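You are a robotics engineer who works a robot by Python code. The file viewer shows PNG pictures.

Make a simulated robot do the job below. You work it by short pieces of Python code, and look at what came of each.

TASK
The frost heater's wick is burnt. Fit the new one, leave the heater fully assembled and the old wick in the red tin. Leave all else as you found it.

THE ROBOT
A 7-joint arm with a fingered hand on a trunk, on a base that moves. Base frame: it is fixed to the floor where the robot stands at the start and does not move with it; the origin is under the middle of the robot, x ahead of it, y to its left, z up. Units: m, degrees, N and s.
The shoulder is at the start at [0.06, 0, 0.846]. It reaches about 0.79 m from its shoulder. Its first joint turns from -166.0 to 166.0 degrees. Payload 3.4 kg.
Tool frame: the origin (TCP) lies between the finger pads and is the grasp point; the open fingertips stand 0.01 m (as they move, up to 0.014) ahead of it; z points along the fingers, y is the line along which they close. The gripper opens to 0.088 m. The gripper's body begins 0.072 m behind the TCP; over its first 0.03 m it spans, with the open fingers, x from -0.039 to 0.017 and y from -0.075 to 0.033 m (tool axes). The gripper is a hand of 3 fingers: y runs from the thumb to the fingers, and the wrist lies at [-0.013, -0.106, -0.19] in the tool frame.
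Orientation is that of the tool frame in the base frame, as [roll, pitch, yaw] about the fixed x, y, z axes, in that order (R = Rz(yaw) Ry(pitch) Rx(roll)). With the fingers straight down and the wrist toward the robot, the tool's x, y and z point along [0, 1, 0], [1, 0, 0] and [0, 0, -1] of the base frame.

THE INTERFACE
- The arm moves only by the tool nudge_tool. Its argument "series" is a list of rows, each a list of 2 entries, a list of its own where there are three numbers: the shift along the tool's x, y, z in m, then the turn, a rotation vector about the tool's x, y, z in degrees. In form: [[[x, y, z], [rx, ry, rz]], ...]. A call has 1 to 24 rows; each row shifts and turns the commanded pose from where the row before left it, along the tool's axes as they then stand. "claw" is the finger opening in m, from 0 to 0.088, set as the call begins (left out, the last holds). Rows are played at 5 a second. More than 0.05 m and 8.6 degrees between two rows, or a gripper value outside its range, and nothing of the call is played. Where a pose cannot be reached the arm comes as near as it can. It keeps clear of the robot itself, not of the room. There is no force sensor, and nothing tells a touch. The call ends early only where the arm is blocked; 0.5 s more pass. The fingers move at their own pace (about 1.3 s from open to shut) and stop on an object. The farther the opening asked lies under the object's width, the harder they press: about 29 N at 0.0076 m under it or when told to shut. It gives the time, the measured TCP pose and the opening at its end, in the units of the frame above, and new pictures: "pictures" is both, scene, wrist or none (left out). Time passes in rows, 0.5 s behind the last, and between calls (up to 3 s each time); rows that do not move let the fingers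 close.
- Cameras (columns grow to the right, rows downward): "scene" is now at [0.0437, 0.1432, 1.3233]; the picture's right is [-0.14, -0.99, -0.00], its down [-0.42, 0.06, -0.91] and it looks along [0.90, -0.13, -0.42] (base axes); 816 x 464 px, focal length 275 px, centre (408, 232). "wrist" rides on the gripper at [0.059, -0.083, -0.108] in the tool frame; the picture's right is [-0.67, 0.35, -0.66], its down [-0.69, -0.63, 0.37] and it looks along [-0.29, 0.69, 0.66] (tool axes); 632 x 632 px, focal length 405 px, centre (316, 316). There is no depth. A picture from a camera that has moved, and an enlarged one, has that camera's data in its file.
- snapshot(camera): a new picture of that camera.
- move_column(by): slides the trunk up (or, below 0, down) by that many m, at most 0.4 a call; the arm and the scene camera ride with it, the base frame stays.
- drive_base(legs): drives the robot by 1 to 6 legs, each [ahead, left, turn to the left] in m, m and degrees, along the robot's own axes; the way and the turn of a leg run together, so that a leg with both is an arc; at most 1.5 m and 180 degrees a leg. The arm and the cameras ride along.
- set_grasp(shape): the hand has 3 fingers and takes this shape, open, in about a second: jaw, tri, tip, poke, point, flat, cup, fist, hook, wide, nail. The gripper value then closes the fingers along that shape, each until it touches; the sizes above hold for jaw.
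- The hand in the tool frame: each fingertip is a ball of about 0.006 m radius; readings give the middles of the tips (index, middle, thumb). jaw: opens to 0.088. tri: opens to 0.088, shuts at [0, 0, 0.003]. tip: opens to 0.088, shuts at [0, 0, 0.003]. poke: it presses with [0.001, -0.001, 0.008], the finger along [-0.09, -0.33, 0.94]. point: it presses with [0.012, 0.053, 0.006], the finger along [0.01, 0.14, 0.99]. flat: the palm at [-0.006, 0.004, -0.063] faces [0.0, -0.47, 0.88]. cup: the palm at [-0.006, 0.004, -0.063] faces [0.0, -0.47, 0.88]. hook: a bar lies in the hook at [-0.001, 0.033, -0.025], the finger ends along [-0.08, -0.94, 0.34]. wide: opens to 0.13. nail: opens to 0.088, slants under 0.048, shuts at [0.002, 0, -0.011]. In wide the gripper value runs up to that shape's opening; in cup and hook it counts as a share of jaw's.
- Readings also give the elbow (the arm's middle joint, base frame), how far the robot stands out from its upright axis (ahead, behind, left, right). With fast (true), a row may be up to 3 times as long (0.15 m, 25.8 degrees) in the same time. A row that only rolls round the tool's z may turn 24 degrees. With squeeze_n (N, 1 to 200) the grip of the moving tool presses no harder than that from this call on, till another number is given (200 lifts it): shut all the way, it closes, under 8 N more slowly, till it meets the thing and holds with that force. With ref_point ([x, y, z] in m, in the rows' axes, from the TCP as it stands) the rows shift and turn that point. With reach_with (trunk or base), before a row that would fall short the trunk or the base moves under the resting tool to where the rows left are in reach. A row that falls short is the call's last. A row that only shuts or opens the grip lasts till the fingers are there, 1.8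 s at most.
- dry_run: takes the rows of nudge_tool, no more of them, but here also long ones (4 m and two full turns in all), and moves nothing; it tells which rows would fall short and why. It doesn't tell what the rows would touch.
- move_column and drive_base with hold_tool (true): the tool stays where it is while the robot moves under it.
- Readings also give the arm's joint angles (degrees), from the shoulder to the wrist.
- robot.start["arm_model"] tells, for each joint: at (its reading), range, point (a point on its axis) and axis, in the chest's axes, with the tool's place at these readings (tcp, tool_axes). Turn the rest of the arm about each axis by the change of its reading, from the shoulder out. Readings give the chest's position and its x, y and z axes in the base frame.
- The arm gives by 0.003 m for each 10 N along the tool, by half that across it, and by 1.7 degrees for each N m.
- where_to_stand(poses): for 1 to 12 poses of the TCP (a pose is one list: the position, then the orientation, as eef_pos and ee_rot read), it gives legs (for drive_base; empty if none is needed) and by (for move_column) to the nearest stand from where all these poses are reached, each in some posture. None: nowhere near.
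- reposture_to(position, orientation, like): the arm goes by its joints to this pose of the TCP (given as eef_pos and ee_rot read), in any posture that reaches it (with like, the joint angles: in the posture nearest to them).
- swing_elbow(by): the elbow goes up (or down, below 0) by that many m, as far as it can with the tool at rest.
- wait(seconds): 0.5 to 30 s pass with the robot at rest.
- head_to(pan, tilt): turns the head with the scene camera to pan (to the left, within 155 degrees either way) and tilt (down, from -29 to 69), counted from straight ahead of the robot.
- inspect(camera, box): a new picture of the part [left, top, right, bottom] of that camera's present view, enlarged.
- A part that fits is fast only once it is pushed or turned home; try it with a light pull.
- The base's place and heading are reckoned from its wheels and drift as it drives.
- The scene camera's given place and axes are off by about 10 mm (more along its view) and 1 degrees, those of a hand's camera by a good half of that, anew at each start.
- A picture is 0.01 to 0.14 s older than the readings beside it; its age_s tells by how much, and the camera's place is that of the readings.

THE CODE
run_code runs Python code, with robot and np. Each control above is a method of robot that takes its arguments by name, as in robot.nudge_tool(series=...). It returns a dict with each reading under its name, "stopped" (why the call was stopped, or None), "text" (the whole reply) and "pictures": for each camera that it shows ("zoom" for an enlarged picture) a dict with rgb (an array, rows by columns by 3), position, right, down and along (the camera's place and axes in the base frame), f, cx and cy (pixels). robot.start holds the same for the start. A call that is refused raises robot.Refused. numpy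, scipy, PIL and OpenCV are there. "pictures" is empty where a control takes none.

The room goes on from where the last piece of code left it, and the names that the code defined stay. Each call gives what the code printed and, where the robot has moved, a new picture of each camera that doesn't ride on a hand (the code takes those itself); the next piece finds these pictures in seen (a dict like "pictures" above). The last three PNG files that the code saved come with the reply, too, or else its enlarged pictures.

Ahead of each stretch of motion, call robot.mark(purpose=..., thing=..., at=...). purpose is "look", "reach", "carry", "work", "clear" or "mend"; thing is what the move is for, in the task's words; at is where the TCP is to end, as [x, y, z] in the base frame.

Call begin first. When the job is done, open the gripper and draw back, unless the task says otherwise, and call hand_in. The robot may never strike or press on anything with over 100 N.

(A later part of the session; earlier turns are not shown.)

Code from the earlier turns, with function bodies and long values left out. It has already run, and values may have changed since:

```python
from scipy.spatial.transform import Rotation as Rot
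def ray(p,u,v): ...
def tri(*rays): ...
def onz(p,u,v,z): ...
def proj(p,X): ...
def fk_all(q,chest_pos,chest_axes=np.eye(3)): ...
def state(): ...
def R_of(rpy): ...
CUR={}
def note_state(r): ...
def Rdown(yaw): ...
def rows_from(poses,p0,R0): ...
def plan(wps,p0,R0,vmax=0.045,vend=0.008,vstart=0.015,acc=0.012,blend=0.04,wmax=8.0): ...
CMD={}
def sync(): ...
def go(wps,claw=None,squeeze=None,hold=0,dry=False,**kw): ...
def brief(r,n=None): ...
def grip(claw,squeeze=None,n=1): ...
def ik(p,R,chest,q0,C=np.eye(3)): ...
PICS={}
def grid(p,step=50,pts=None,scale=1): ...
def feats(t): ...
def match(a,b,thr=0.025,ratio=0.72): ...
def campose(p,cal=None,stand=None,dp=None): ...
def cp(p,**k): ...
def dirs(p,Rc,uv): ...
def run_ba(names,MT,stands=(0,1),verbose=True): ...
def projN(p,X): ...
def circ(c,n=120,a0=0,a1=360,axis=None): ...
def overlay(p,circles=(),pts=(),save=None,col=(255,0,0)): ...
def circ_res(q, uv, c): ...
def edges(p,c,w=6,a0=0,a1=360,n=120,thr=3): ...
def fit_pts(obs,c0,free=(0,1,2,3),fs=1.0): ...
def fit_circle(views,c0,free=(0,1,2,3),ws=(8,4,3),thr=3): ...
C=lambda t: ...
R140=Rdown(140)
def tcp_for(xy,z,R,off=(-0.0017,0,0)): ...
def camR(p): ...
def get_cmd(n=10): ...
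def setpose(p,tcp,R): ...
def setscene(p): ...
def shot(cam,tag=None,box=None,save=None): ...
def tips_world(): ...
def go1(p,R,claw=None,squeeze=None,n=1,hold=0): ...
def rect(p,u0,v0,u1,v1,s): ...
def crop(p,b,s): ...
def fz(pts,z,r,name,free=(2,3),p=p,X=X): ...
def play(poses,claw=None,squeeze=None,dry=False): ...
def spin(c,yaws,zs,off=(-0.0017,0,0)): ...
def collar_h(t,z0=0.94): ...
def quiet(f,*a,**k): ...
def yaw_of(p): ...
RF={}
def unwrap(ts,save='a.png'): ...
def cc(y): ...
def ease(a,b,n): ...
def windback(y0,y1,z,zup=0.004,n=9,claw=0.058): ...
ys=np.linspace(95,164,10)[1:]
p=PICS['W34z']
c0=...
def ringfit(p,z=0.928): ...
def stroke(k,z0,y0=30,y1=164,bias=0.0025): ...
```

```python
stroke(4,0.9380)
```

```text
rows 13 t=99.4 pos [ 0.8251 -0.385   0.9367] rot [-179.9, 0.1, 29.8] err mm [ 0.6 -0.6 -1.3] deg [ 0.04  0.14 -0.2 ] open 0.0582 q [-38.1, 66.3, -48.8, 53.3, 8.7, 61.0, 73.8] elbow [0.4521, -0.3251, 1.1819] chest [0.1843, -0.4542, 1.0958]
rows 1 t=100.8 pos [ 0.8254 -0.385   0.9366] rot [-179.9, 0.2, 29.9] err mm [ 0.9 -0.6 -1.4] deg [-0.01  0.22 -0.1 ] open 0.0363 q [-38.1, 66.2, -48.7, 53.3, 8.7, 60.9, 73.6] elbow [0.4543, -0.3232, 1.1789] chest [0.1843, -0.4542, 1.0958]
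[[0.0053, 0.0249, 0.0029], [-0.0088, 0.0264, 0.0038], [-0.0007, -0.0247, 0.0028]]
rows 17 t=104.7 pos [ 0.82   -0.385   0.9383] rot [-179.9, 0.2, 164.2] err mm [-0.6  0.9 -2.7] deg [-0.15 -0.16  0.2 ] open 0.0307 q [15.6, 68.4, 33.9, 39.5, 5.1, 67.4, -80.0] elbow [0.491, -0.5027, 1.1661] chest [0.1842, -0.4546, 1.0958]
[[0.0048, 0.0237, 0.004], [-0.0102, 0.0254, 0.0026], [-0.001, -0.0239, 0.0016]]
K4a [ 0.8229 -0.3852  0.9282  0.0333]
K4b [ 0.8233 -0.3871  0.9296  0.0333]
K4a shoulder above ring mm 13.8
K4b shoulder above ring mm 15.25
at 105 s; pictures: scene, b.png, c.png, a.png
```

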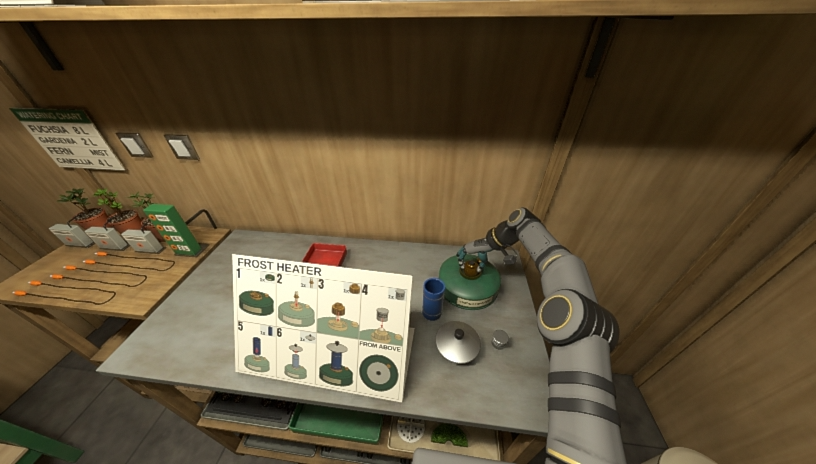

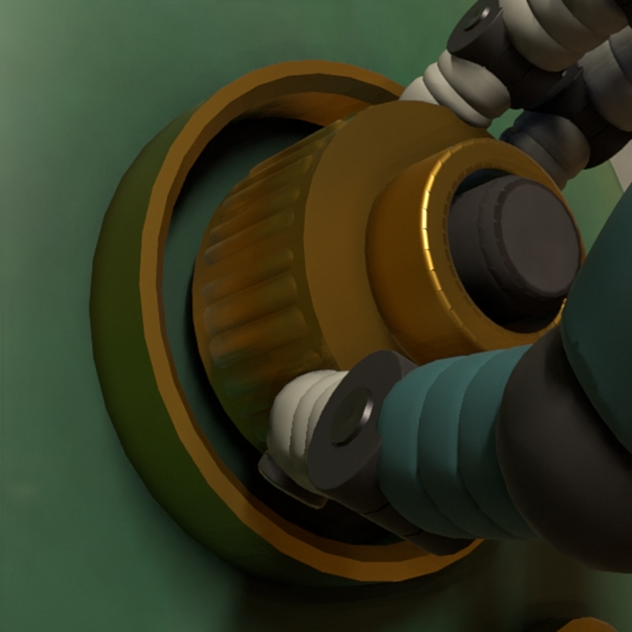

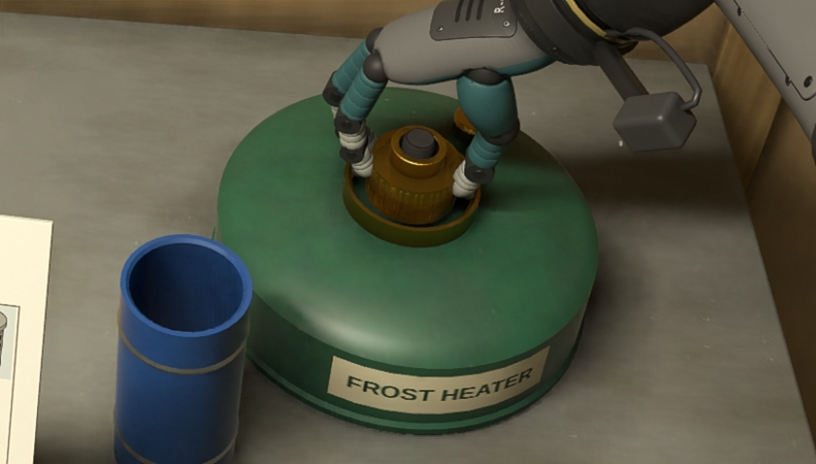

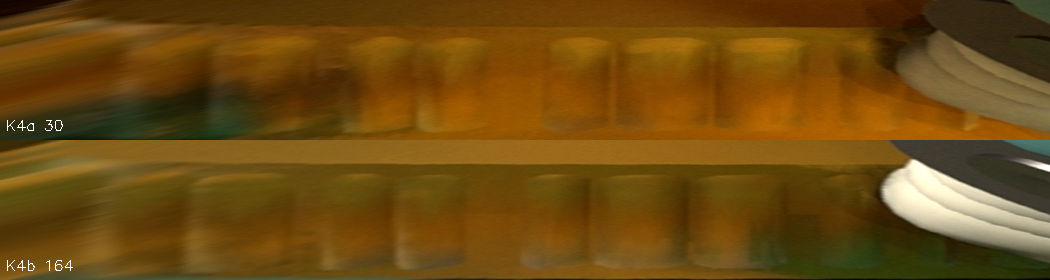

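```python
def turn(y0,y1,z0,z1,n=None):
    n=n or int(np.ceil(abs(y1-y0)/8.3))
    ys=np.linspace(y0,y1,n+1)[1:];zs=np.linspace(z0,z1,n+1)[1:]
    return play([(tcp_for(cc(y),z,Rdown(y)),Rdown(y)) for y,z in zip(ys,zs)])
def look(t,prev):
    shot('wrist',t,box=[170,290,390,510],save='b.png');shot('scene',t+'s',box=[425,240,515,315],save='c.png')
    for k in (prev,t):
        if k not in RF: RF[k]=ringfit(PICS[k])
        print(k,RF[k])
    unwrap([prev,t])
windback(164,30,0.9385)
grip(0.0,squeeze=28,n=1)
shot('wrist','K5a',box=[170,290,390,510])
turn(30,104,0.9412,0.9416)
look('K5b','K5a')
```

```text
rows 13 t=107.7 pos [ 0.8245 -0.3836  0.9364] rot [-179.9, 0.1, 29.6] err mm [ 0.   0.8 -2.1] deg [ 0.04  0.14 -0.4 ] open 0.0594 q [-38.3, 66.3, -49.1, 53.6, 9.1, 60.9, 73.7] elbow [0.4539, -0.3231, 1.1788] chest [0.1842, -0.4542, 1.096]
rows 1 t=109.5 pos [ 0.8249 -0.3839  0.9364] rot [-179.9, 0.1, 29.7] err mm [ 0.4  0.5 -2.1] deg [ 0.04  0.14 -0.3 ] open 0.0317 q [-38.2, 66.3, -49.1, 53.5, 9.1, 60.8, 73.6] elbow [0.4539, -0.3231, 1.1788] chest [0.1844, -0.4543, 1.096]
[[0.0049, 0.0238, 0.0042], [-0.0102, 0.0246, 0.0028], [0.0014, -0.0248, 0.0033]]
rows 9 t=111.8 pos [ 0.8227 -0.3838  0.9381] rot [-180.0, 0.1, 103.9] err mm [ 0.9  0.5 -3.5] deg [-0.1  -0.02 -0.1 ] open 0.0298 q [-0.7, 41.9, 4.5, 80.9, 9.7, 21.1, -18.9] elbow [0.4416, -0.4469, 1.2669] chest [0.1846, -0.4543, 1.0959]
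[[0.0056, 0.0224, 0.0042], [-0.0098, 0.0238, 0.0044], [0.0007, -0.0236, 0.0021]]
K5a [ 0.823  -0.3848  0.9289  0.0333]
K5b [ 0.8221 -0.3864  0.9306  0.0333]
K5a shoulder above ring mm 11.59
K5b shoulder above ring mm 15.64
at 112 s; pictures: scene, b.png, c.png, a.png
```

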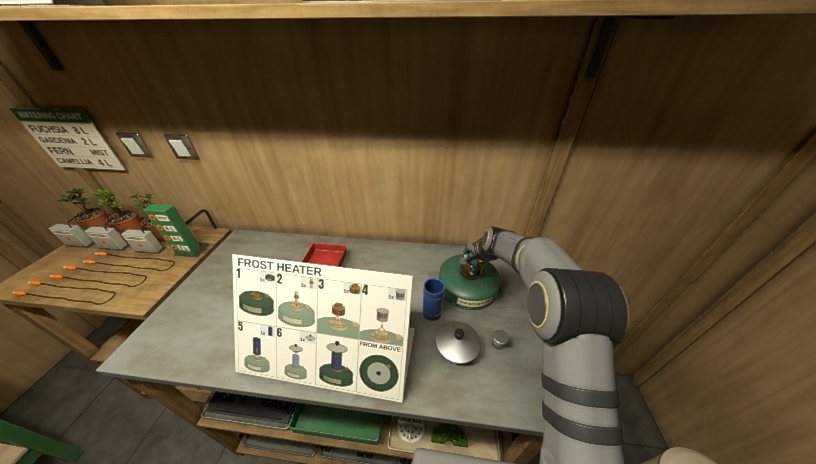

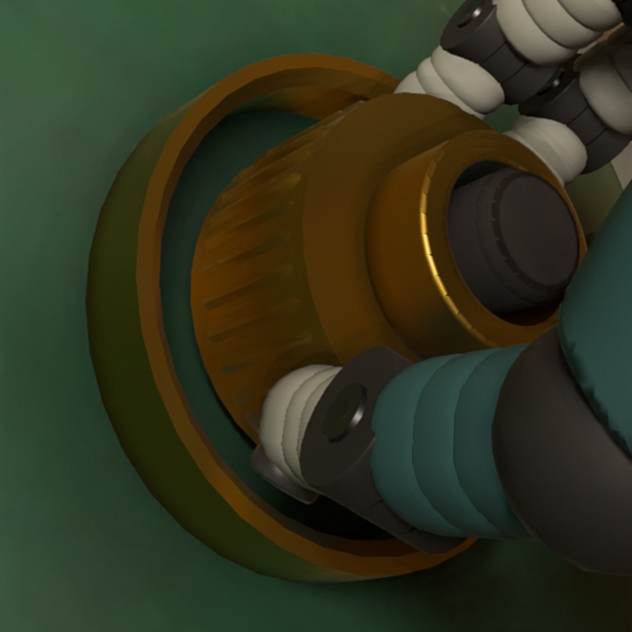

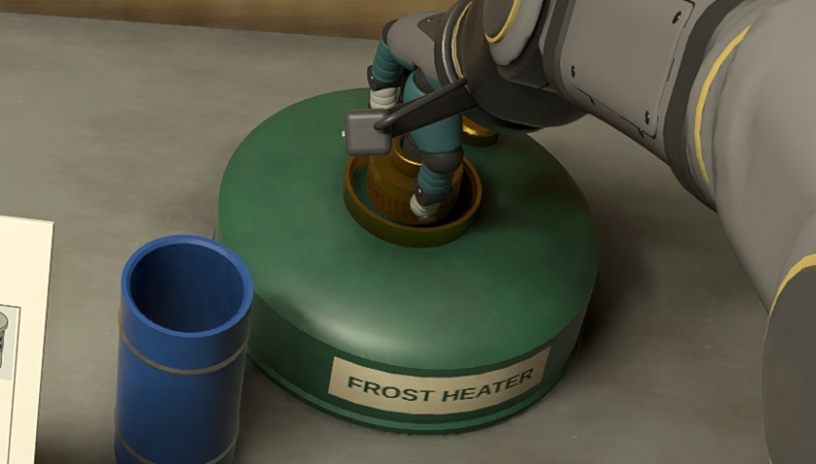

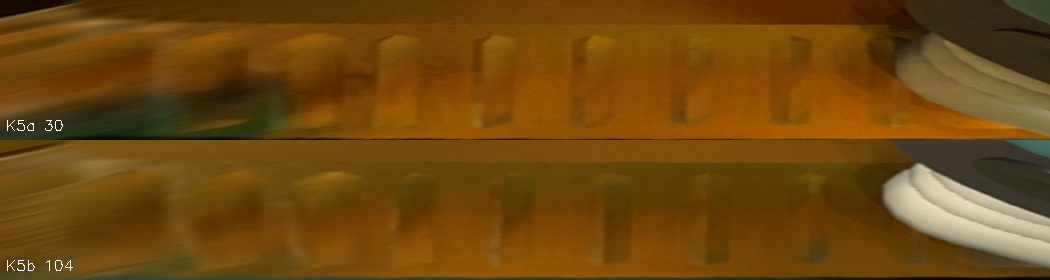

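```python
turn(104,164,0.9416,0.9418)
look('K5c','K5b')
```

```text
rows 8 t=113.9 pos [ 0.8193 -0.3855  0.9384] rot [-179.9, 0.1, 163.6] err mm [-1.3  0.4 -3.4] deg [-0.12 -0.07 -0.4 ] open 0.0302 q [15.6, 68.2, 33.5, 40.0, 5.6, 67.0, -79.7] elbow [0.4937, -0.507, 1.1672] chest [0.1846, -0.4543, 1.096]
[[0.0058, 0.0228, 0.003], [-0.0078, 0.0244, 0.004], [-0.0014, -0.0246, 0.0018]]
K5b [ 0.8221 -0.3864  0.9306  0.0333]
K5c [ 0.8228 -0.3874  0.9306  0.0333]
K5b shoulder above ring mm 15.64
K5c shoulder above ring mm 15.84
at 114 s; pictures: scene, b.png, c.png, a.png
```

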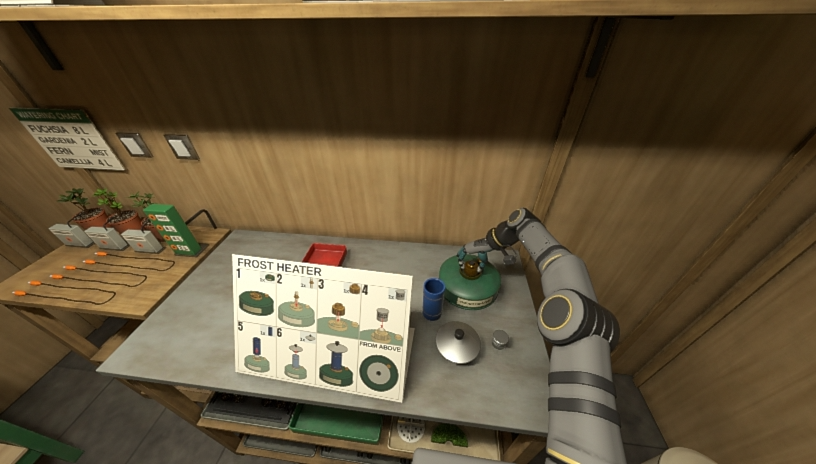

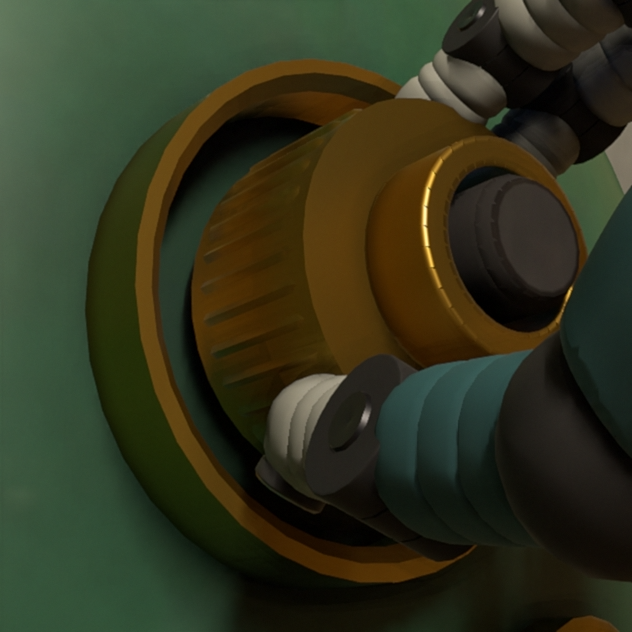

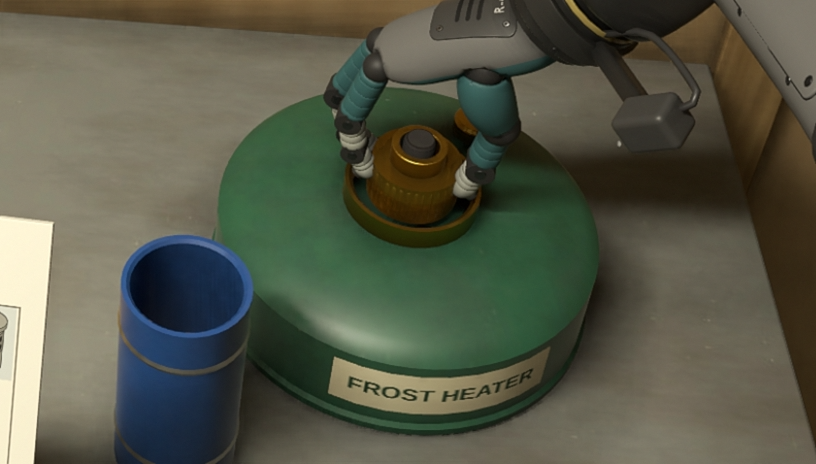

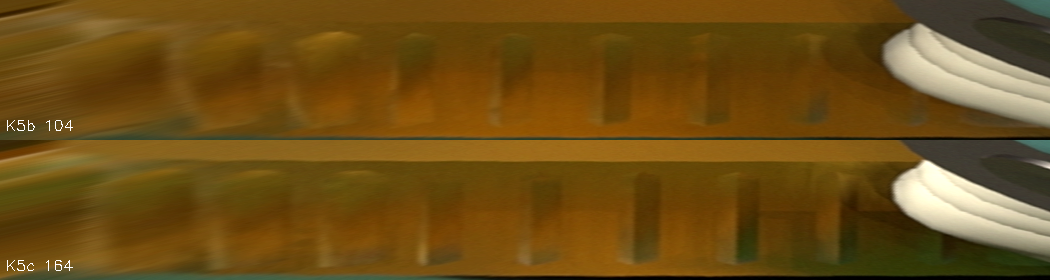

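```python
windback(164,30,0.9388)
grip(0.0,squeeze=28,n=1)
shot('wrist','K6a',box=[170,290,390,510])
turn(30,140,0.9415,0.9420)
look('K6b','K6a')
```

```text
rows 13 t=117.0 pos [ 0.8242 -0.3844  0.9353] rot [179.9, 0.1, 29.9] err mm [-0.3 -0.  -3.5] deg [-0.14  0.04 -0.1 ] open 0.0589 q [-38.0, 65.6, -47.5, 54.2, 7.1, 60.3, 74.6] elbow [0.4541, -0.3232, 1.1813] chest [0.1842, -0.4541, 1.096]
rows 1 t=118.8 pos [ 0.8252 -0.3845  0.9358] rot [180.0, 0.0, 30.0] err mm [ 0.7 -0.1 -3. ] deg [0. 0. 0.] open 0.0336 q [-38.0, 65.6, -47.4, 54.2, 7.1, 60.2, 74.5] elbow [0.4541, -0.3232, 1.1813] chest [0.1848, -0.4544, 1.096]
[[0.0053, 0.0249, 0.0031], [-0.0084, 0.026, 0.0023], [-0.0006, -0.0236, 0.0022]]
rows 14 t=122.1 pos [ 0.8208 -0.3855  0.9379] rot [-179.8, 0.2, 139.9] err mm [ 0.1 -0.5 -4.1] deg [-0.28 -0.02 -0.1 ] open 0.0324 q [18.4, 54.3, 28.5, 64.9, 10.0, 42.3, -61.4] elbow [0.4646, -0.5098, 1.2231] chest [0.1846, -0.4557, 1.0957]
[[0.0065, 0.0247, 0.0032], [-0.0089, 0.0263, 0.0036], [0.0014, -0.0234, 0.0026]]
K6a [ 0.8238 -0.3861  0.9299  0.0333]
K6b [ 0.8224 -0.3854  0.9316  0.0333]
K6a shoulder above ring mm 12.03
K6b shoulder above ring mm 16.23
at 122 s; pictures: scene, b.png, c.png, a.png
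```

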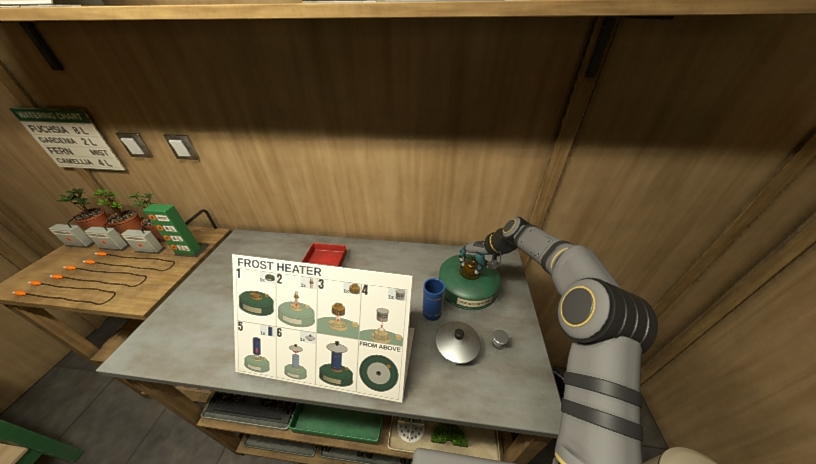

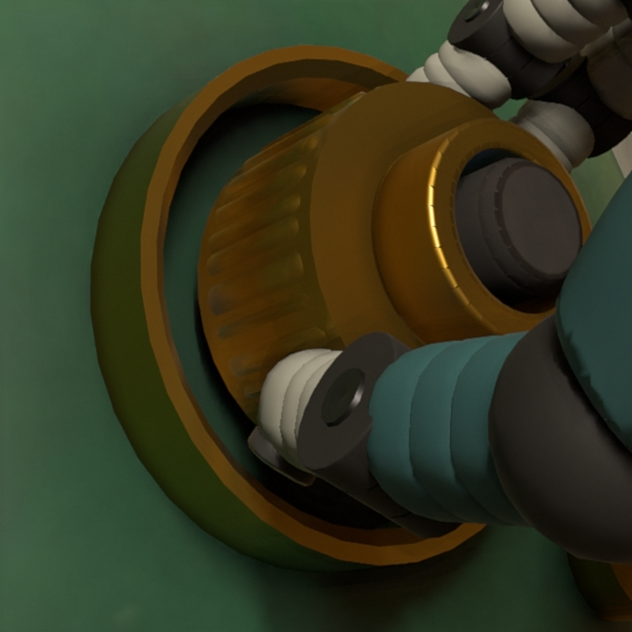

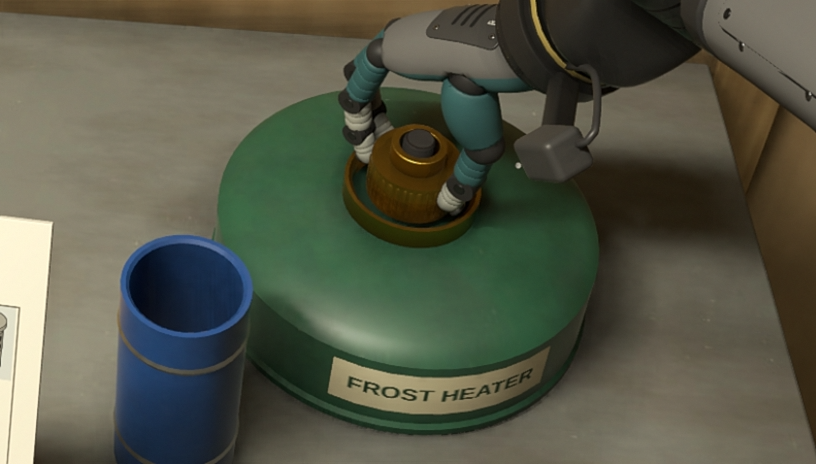

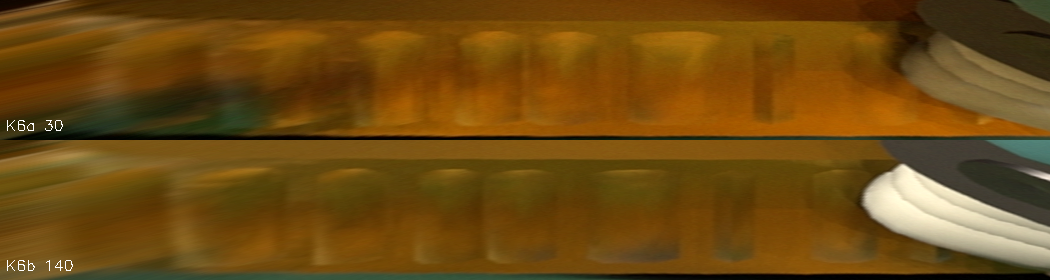

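```python
pc,Rc_=get_cmd(4);print(CMD['p'],pc-CMD['p'])
```

```text
cmd [ 0.821  -0.3855  0.9398] [-179.975    -0.0124  139.9434] rms 0.00039097471217247224
[ 0.8207 -0.385   0.942 ] [ 0.0003 -0.0005 -0.0022]
at 122 s; pictures: scene
```

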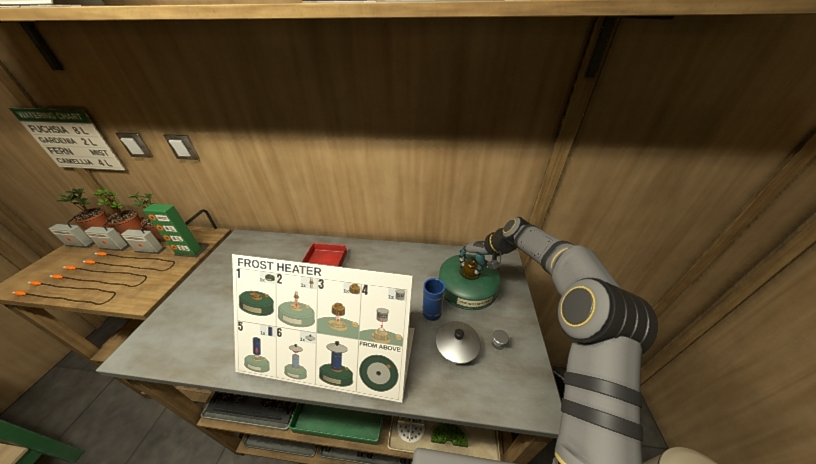

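```python
def resync(n=3):
    pc,Rc_=quiet(get_cmd,n);print('drift mm',np.round((pc-CMD['p'])*1000,1),np.round(np.degrees(Rot.from_matrix(Rc_@CMD['R'].T).as_rotvec()),2));CMD['p'],CMD['R']=pc,Rc_
CMD['p'],CMD['R']=pc,Rc_
turn(140,164,0.9405,0.9408)
shot('wrist','K6c',box=[170,290,390,510]);RF['K6c']=ringfit(PICS['K6c']);unwrap(['K6c'])
resync()
```

```text
rows 3 t=123.3 pos [ 0.82   -0.3866  0.9379] rot [-179.8, -0.1, 164.0] err mm [-0.6 -0.7 -2.9] deg [-0.16  0.15  0.  ] open 0.0298 q [15.1, 68.6, 32.7, 38.8, 6.1, 67.9, -79.9] elbow [0.4918, -0.5009, 1.1623] chest [0.1845, -0.4561, 1.0957]
[[0.0081, 0.0231, 0.0033], [-0.0089, 0.0263, 0.0036], [-0.0008, -0.0227, 0.0022]]
K6c shoulder above ring mm 16.31
drift mm [-0.1  0.1 -0.2] [0.02 0.05 0.02]
at 123 s; pictures: scene, a.png
```

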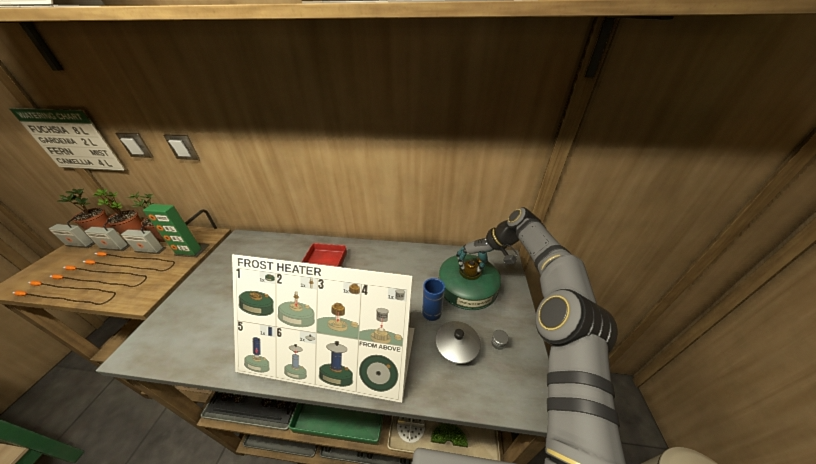

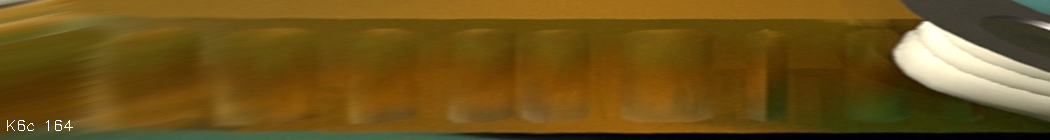

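```python
windback(164,30,0.9380)
resync()
go1(tcp_for(cc(30),0.938,Rdown(30)),Rdown(30),claw=0.0,squeeze=28,hold=4)
shot('wrist','K7a',box=[170,290,390,510])
turn(30,164,0.9407,0.9413)
look('K7b','K7a')
```

```text
rows 13 t=126.5 pos [ 0.8246 -0.3841  0.9388] rot [179.7, -0.2, 29.9] err mm [0.1 0.3 0.8] deg [-0.16 -0.32 -0.1 ] open 0.0611 q [-38.3, 65.5, -47.9, 54.4, 7.2, 60.2, 74.6] elbow [0.4534, -0.321, 1.1839] chest [0.1841, -0.4552, 1.0957]
drift mm [ 0.1  0.1 -0.4] [-0.05 -0.09 -0.08]
rows 5 t=128.0 pos [ 0.8239 -0.3831  0.9379] rot [179.8, -0.2, 30.0] err mm [-0.6  1.3 -0.1] deg [-0.07 -0.27 -0.  ] open 0.0404 q [-38.5, 65.2, -47.9, 54.9, 7.2, 59.9, 74.5] elbow [0.4511, -0.3241, 1.1844] chest [0.1842, -0.4553, 1.0957]
[[0.0055, 0.0274, 0.0042], [-0.0086, 0.0265, 0.0042], [0.0, -0.0261, 0.0031]]
rows 17 t=131.9 pos [ 0.8209 -0.3868  0.9386] rot [179.9, 0.2, 164.1] err mm [ 0.3 -0.9 -2.7] deg [ 0.04 -0.22  0.1 ] open 0.0303 q [16.1, 68.8, 35.2, 39.2, 4.0, 67.5, -79.7] elbow [0.4935, -0.5044, 1.1627] chest [0.185, -0.456, 1.0957]
[[0.0047, 0.0249, 0.0033], [-0.0095, 0.0248, 0.0035], [-0.0011, -0.0244, 0.0024]]
K7a [ 0.8242 -0.3856  0.9265  0.0333]
K7b [ 0.8219 -0.3856  0.9291  0.0333]
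K7a shoulder above ring mm 11.56
K7b shoulder above ring mm 17.06
at 132 s; pictures: scene, b.png, c.png, a.png
```

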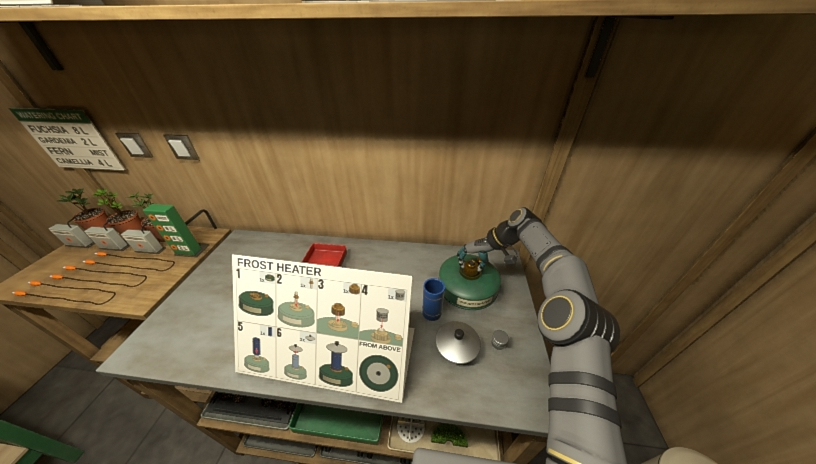

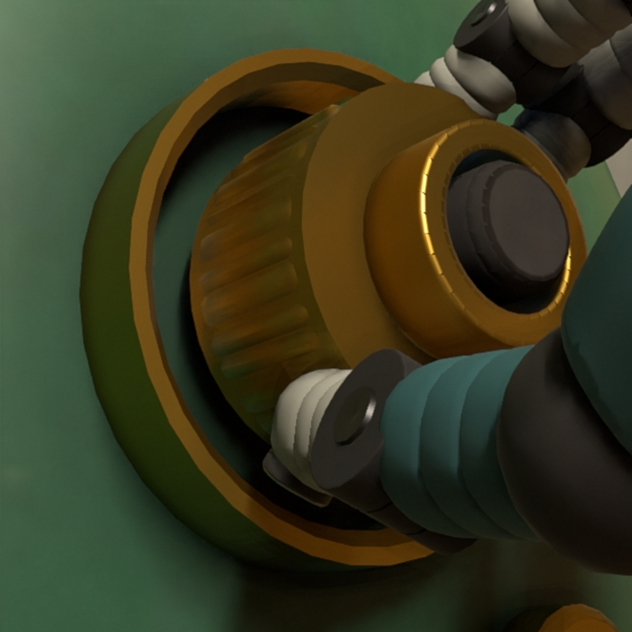

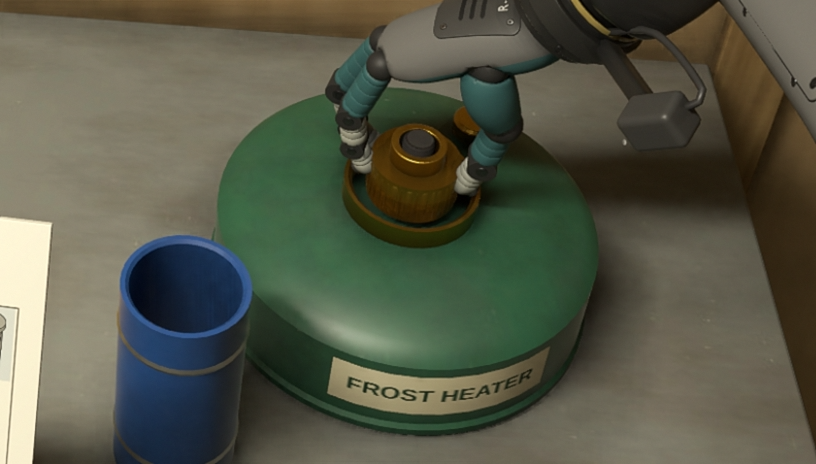

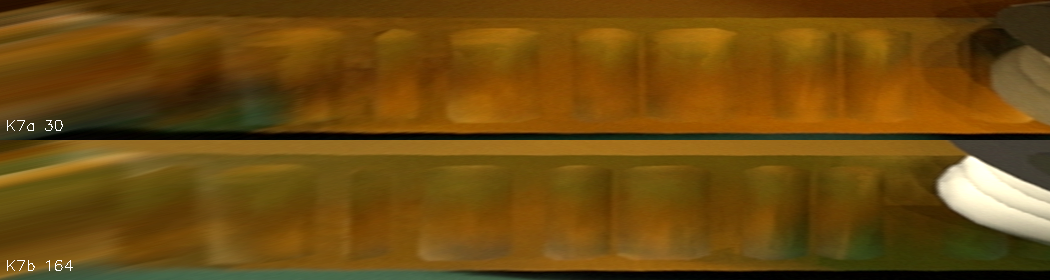

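```python
windback(164,30,0.9385)
grip(0.0,squeeze=28,n=1)
shot('wrist','K8a',box=[170,290,390,510])
turn(30,164,0.9412,0.9420)
resync()
look('K8b','K8a')
```

```text
rows 13 t=135.0 pos [ 0.8249 -0.3842  0.9392] rot [-180.0, 0.2, 29.7] err mm [0.4 0.2 0.7] deg [-0.1   0.17 -0.3 ] open 0.057 q [-37.7, 65.8, -47.9, 53.2, 7.7, 61.2, 74.2] elbow [0.4541, -0.3219, 1.182] chest [0.1842, -0.4553, 1.0956]
rows 1 t=136.4 pos [ 0.8253 -0.3839  0.9388] rot [-179.8, 0.2, 30.0] err mm [0.8 0.5 0.3] deg [ 0.07  0.27 -0.  ] open 0.0358 q [-37.7, 65.8, -47.8, 53.2, 7.7, 61.1, 74.0] elbow [0.4541, -0.3219, 1.182] chest [0.1845, -0.4553, 1.0956]
[[0.0052, 0.0234, 0.0034], [-0.0103, 0.0255, 0.0031], [0.0, -0.0245, 0.0019]]
rows 17 t=140.4 pos [ 0.8206 -0.386   0.9397] rot [179.9, 0.0, 163.8] err mm [ 0.  -0.1 -2.3] deg [ 0.1  -0.03 -0.2 ] open 0.0302 q [16.2, 68.2, 34.9, 40.1, 4.4, 67.1, -79.4] elbow [0.4932, -0.5042, 1.1685] chest [0.1846, -0.4559, 1.0957]
[[0.0054, 0.0234, 0.0032], [-0.0097, 0.0236, 0.0041], [0.0009, -0.024, 0.0023]]
drift mm [-0.3  0.3 -1. ] [ 0.07 -0.01 -0.07]
K8a [ 0.8227 -0.3854  0.9274  0.0333]
K8b [ 0.8226 -0.3863  0.9279  0.0333]
K8a shoulder above ring mm 12.43
K8b shoulder above ring mm 17.55
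at 140 s; pictures: scene, b.png, c.png, a.png
```

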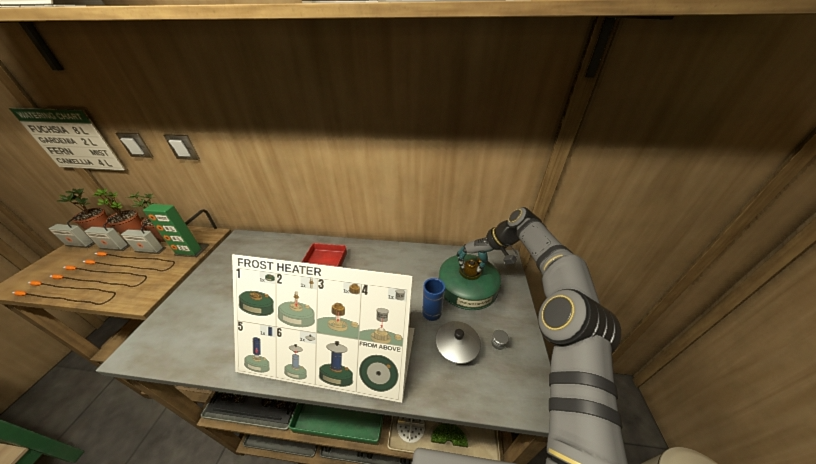

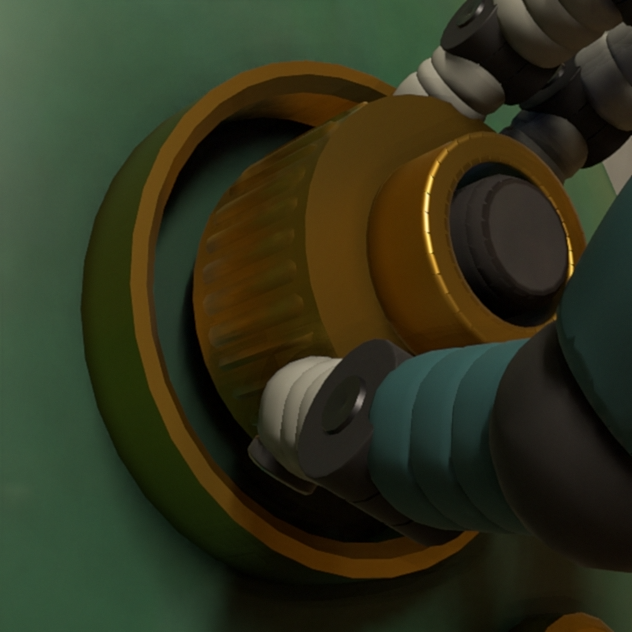

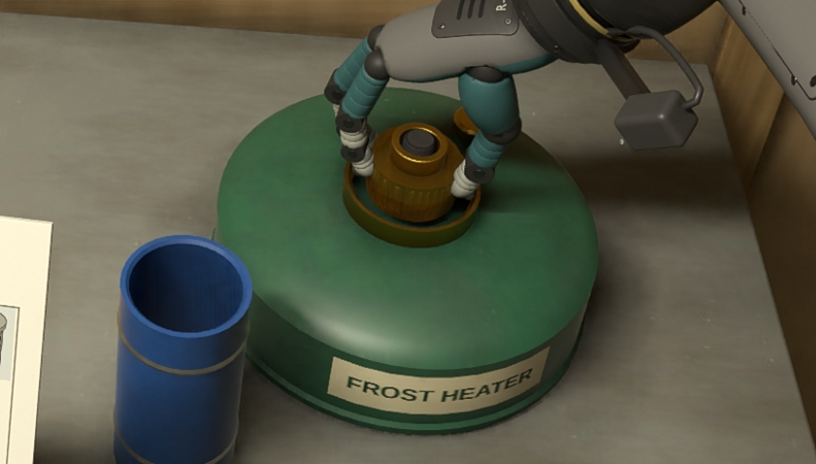

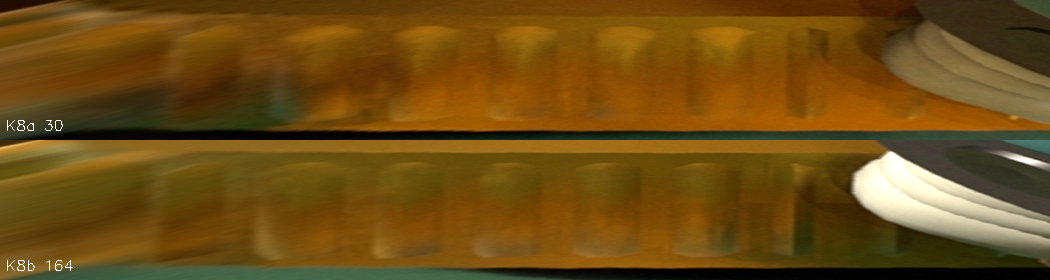

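```python
windback(164,30,0.9388)
grip(0.0,squeeze=28,n=1)
shot('wrist','K9a',box=[170,290,390,510])
turn(30,140,0.9418,0.9432)
resync()
look('K9b','K9a')
```

```text
rows 13 t=143.4 pos [ 0.8238 -0.3849  0.9385] rot [180.0, 0.2, 29.8] err mm [-0.7 -0.5 -0.3] deg [-0.1   0.17 -0.2 ] open 0.0593 q [-37.3, 64.8, -45.9, 53.8, 5.3, 60.8, 75.1] elbow [0.4566, -0.325, 1.1849] chest [0.1843, -0.4553, 1.0956]
rows 1 t=145.2 pos [ 0.824  -0.3854  0.9385] rot [180.0, 0.2, 29.9] err mm [-0.5 -1.  -0.3] deg [-0.1   0.17 -0.1 ] open 0.0315 q [-37.3, 64.8, -45.9, 53.9, 5.3, 60.6, 75.0] elbow [0.4566, -0.325, 1.1849] chest [0.1843, -0.4555, 1.0956]
[[0.0043, 0.0242, 0.0044], [-0.0105, 0.0241, 0.0033], [0.0004, -0.0246, 0.0017]]
rows 14 t=148.5 pos [ 0.8216 -0.385   0.9425] rot [-179.9, 0.0, 140.1] err mm [ 0.9  0.  -0.7] deg [-0.08  0.06  0.1 ] open 0.0305 q [19.0, 54.4, 29.9, 64.4, 8.3, 42.8, -60.5] elbow [0.4654, -0.5152, 1.2244] chest [0.1844, -0.4552, 1.096]
[[0.0041, 0.0239, 0.0023], [-0.0093, 0.0237, 0.0046], [-0.0011, -0.0246, 0.0013]]
drift mm [ 0.6  0.3 -0.5] [-0.06  0.02  0.03]
K9a [ 0.8238 -0.3849  0.9271  0.0333]
K9b [ 0.8225 -0.3859  0.9273  0.0333]
K9a shoulder above ring mm 12.38
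K9b shoulder above ring mm 19.76
at 148 s; pictures: scene, b.png, c.png, a.png
```

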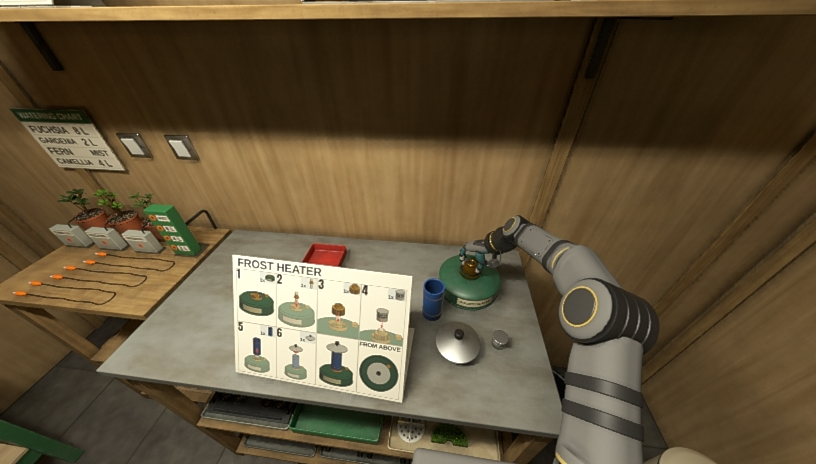

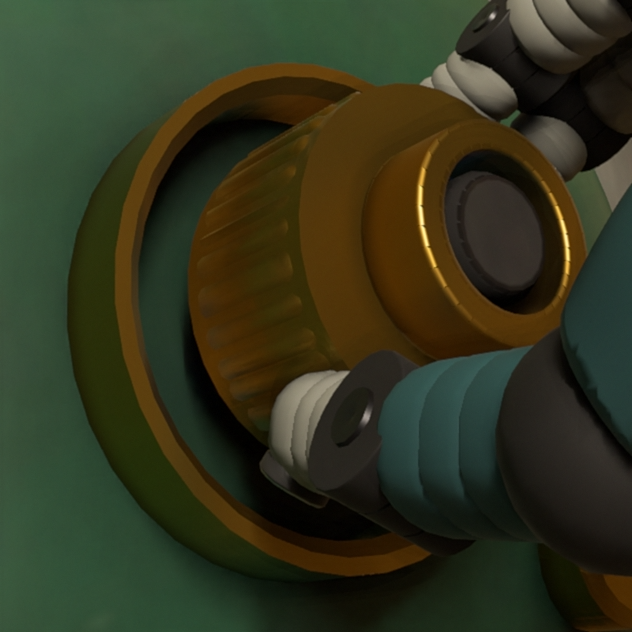

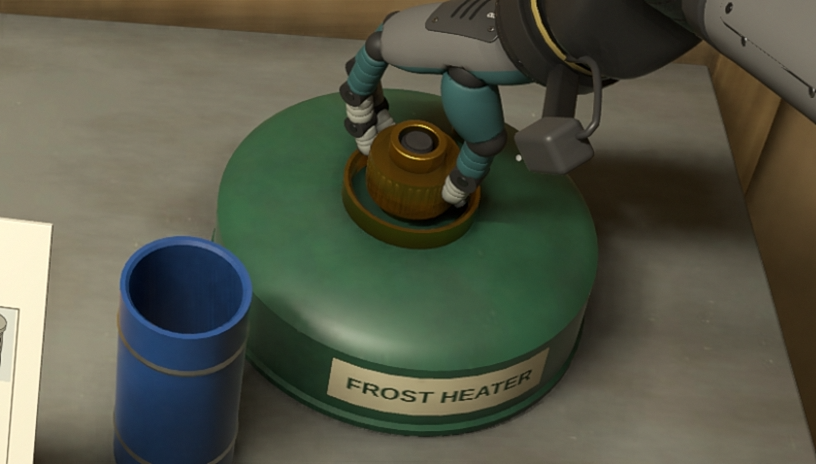

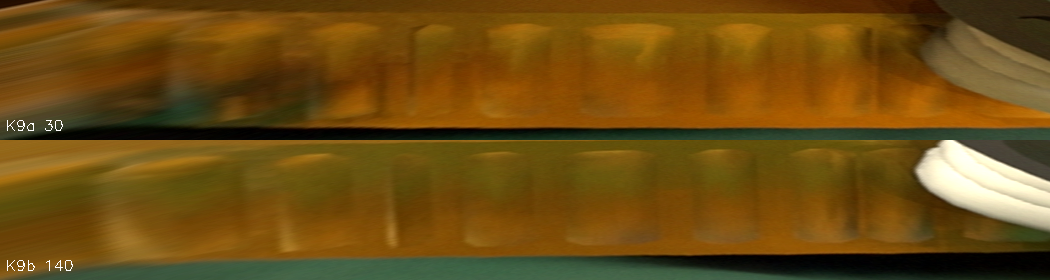

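```python
p=PICS['K9b']
sh9=fz([(300,230),(305,170),(325,120),(360,92),(410,84),(312,300),(338,358)],0.947,0.022,'shoulder',free=(0,1,2),p=p,X=RF['K9b'][:2])
bo9=fz([(417,200),(428,150),(470,120),(530,135),(575,200),(585,255),(430,265),(470,325),(520,346)],0.957,0.0132,'boss',free=(0,1,2),p=p,X=RF['K9b'][:2])
bt9=fz([(189,270),(200,215),(198,340),(225,400),(268,445)],0.924,0.0218,'bottom',free=(2,),p=p,X=sh9[:2]);print(CMD['p'])
G_c2=CMD['p'].copy()
P_c=np.array([0.69,-0.515,0.869])
robot.mark(purpose='carry', thing='collar of the frost heater', at=P_c.tolist())
go([(G_c2+[0,0,0.045],R140)],vstart=0.005,acc=0.003,vend=0.012)
print(CUR['r']['fingertips'])
shot('wrist','W40z',box=[130,290,390,550],save='a.png');p=shot('scene','S40z',box=[440,230,510,290],save='b.png')
```

```text
shoulder [ 0.8224 -0.3852  0.9472  0.022 ] 0.98
boss [ 0.8204 -0.3855  0.959   0.0132] 1.72
bottom [ 0.8224 -0.3852  0.9243  0.0218] 0.38
[ 0.8213 -0.3848  0.9427]
rows 5 t=150.0 pos [ 0.8214 -0.3861  0.9873] rot [-179.8, 0.2, 140.0] err mm [ 0.1 -1.3 -0.4] deg [-0.28 -0.02 -0.  ] open 0.0305 q [18.5, 50.5, 29.8, 62.0, 8.3, 48.2, -57.7] elbow [0.4582, -0.5068, 1.2397] chest [0.1843, -0.4552, 1.096]
[[0.0041, 0.0239, 0.0023], [-0.0093, 0.0237, 0.0046], [-0.0011, -0.0246, 0.0013]]
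at 150 s; pictures: scene, a.png, b.png
```

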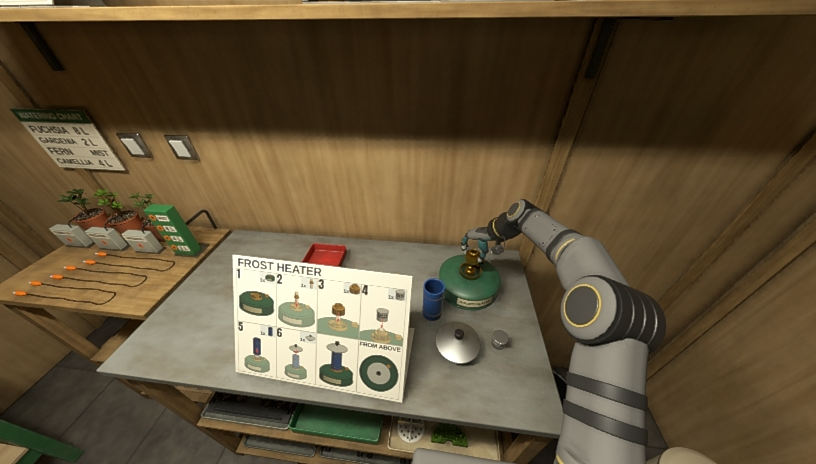

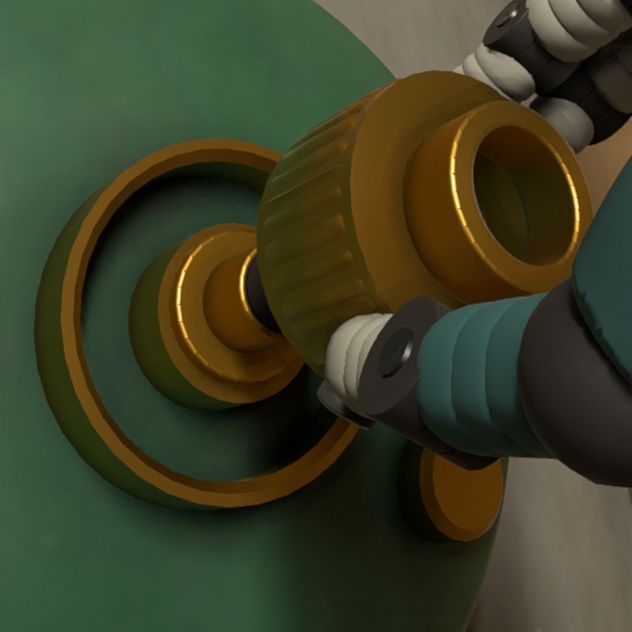

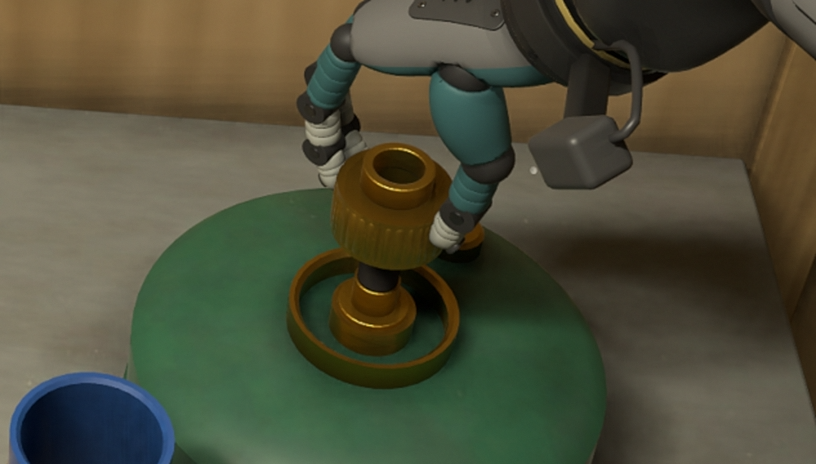

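```python
P_c=np.array([0.69,-0.515,0.8688])
go([((0.75,-0.455,0.995),R140),((0.69,-0.515,0.945),R140),(P_c,R140)],vend=0.004,acc=0.008)
print(CUR['r']['fingertips'])
shot('wrist','W41',save='wrist.png');p=shot('wrist','W41z',box=[170,290,390,510])
d=P_c-G_c2
s41=fit_circle([(p,70,200)],sh9+[*d,0],free=(0,1,2),ws=(6,3),thr=0.5)
overlay(p,[sh9+[*d,0],bt9+[*d,0]],save='a.png');shot('scene','S41z',box=[440,240,510,290],save='b.png');
```

```text
rows 13 t=153.1 pos [ 0.6888 -0.516   0.8719] rot [-179.8, 0.0, 140.2] err mm [-1.2 -1.   3.1] deg [-0.15  0.13  0.2 ] open 0.0304 q [51.8, 46.2, 37.8, 101.3, 18.6, 30.6, -91.4] elbow [0.3864, -0.6046, 1.2565] chest [0.1839, -0.4555, 1.096]
[[0.0041, 0.0239, 0.0023], [-0.0093, 0.0237, 0.0046], [-0.0011, -0.0246, 0.0013]]
circle [ 0.6924 -0.5148  0.8718  0.022 ] med px 0.2 118
at 153 s; pictures: scene, wrist.png, a.png, b.png
```

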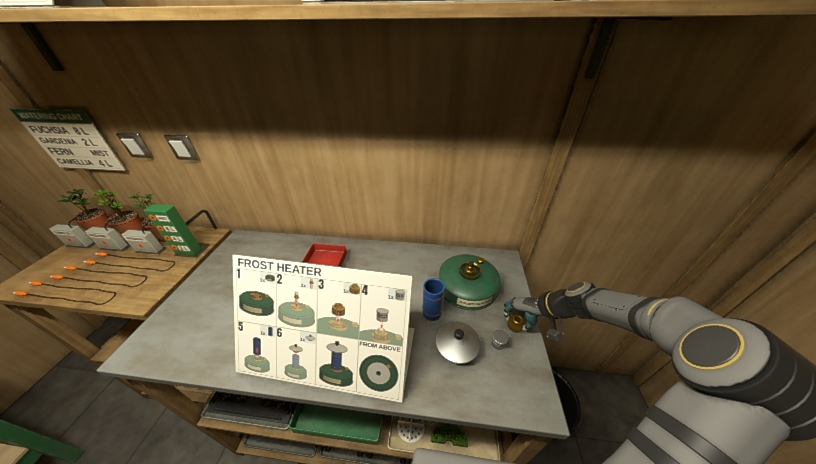

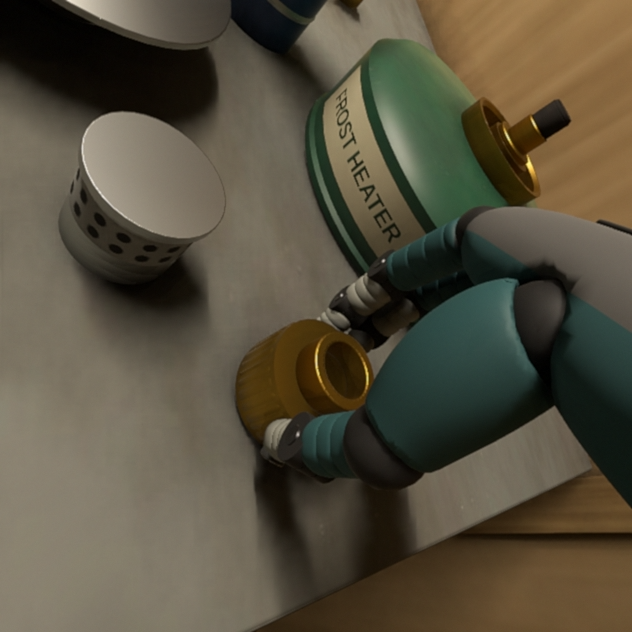

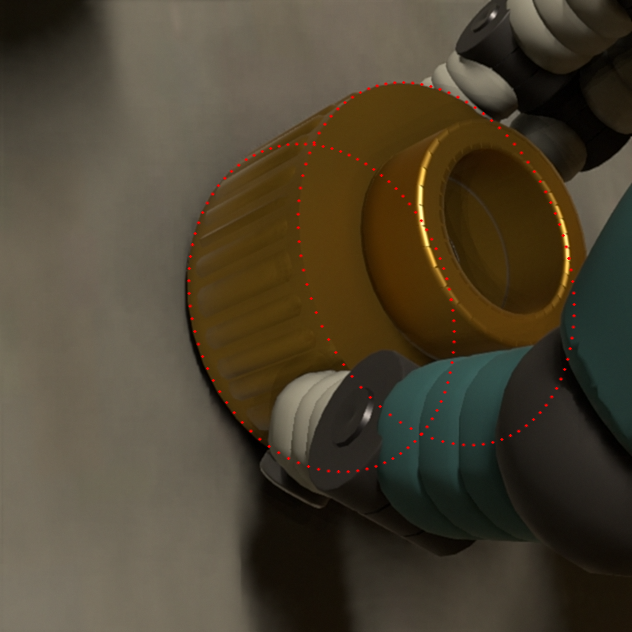

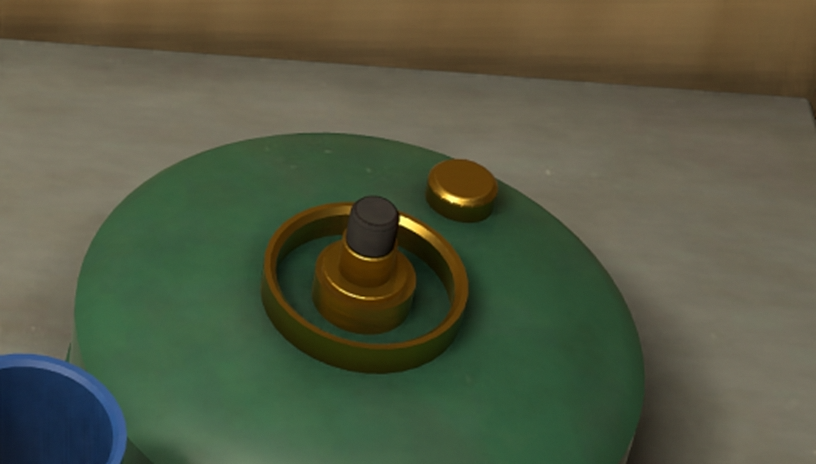

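```python
resync()
shot('wrist','W41w',box=[455,85,585,215],save='a.png')
robot.mark(purpose='clear', thing='collar of the frost heater', at=[0.69,-0.515,0.93])
go1(CMD['p']+[0,0,0.002],R140,claw=0.058,hold=3)
p=shot('wrist','W42z',box=[170,290,390,510]);c42=fit_circle([(p,70,200)],s41,free=(0,1,2),ws=(10,6,3),thr=0.5)
HC=np.array([0.8220,-0.3857])
G_w=tcp_for(HC,0.942,R140)
robot.mark(purpose='reach', thing='old wick', at=G_w.tolist())
go([((0.69,-0.515,0.945),R140),((0.76,-0.445,1.0),R140),(G_w+[0,0,0.06],R140),(G_w+[0,0,0.032],R140)],vend=0.008,blend=0.025,acc=0.008)
p=shot('wrist','W43z',box=[150,310,370,530],save='b.png')
p=shot('scene','S43z',box=[440,230,510,290],save='c.png')
```

```text
drift mm [ 0.1 -0.1  0.1] [ 0.06  0.03 -0.02]
rows 4 t=154.8 pos [ 0.6888 -0.5152  0.872 ] rot [-179.8, 0.0, 140.2] err mm [-1.3 -0.1  1.1] deg [-0.15  0.13  0.2 ] open 0.059 q [51.9, 46.0, 37.8, 101.4, 18.6, 30.7, -91.3] elbow [0.3864, -0.6046, 1.2565] chest [0.1839, -0.4555, 1.096]
[[0.0044, 0.0356, 0.0038], [-0.0095, 0.0356, 0.0037], [-0.0002, -0.0359, 0.0033]]
circle [ 0.6907 -0.516   0.8728  0.022 ] med px 0.18 117
rows 13 t=157.9 pos [ 0.8199 -0.3828  0.9739] rot [-179.8, 0.0, 140.2] err mm [-0.8  1.8 -0.1] deg [-0.15  0.13  0.2 ] open 0.0591 q [18.8, 51.5, 30.2, 63.2, 8.0, 46.3, -58.3] elbow [0.4622, -0.5089, 1.2336] chest [0.1842, -0.4552, 1.096]
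at 158 s; pictures: scene, a.png, b.png, c.png
```

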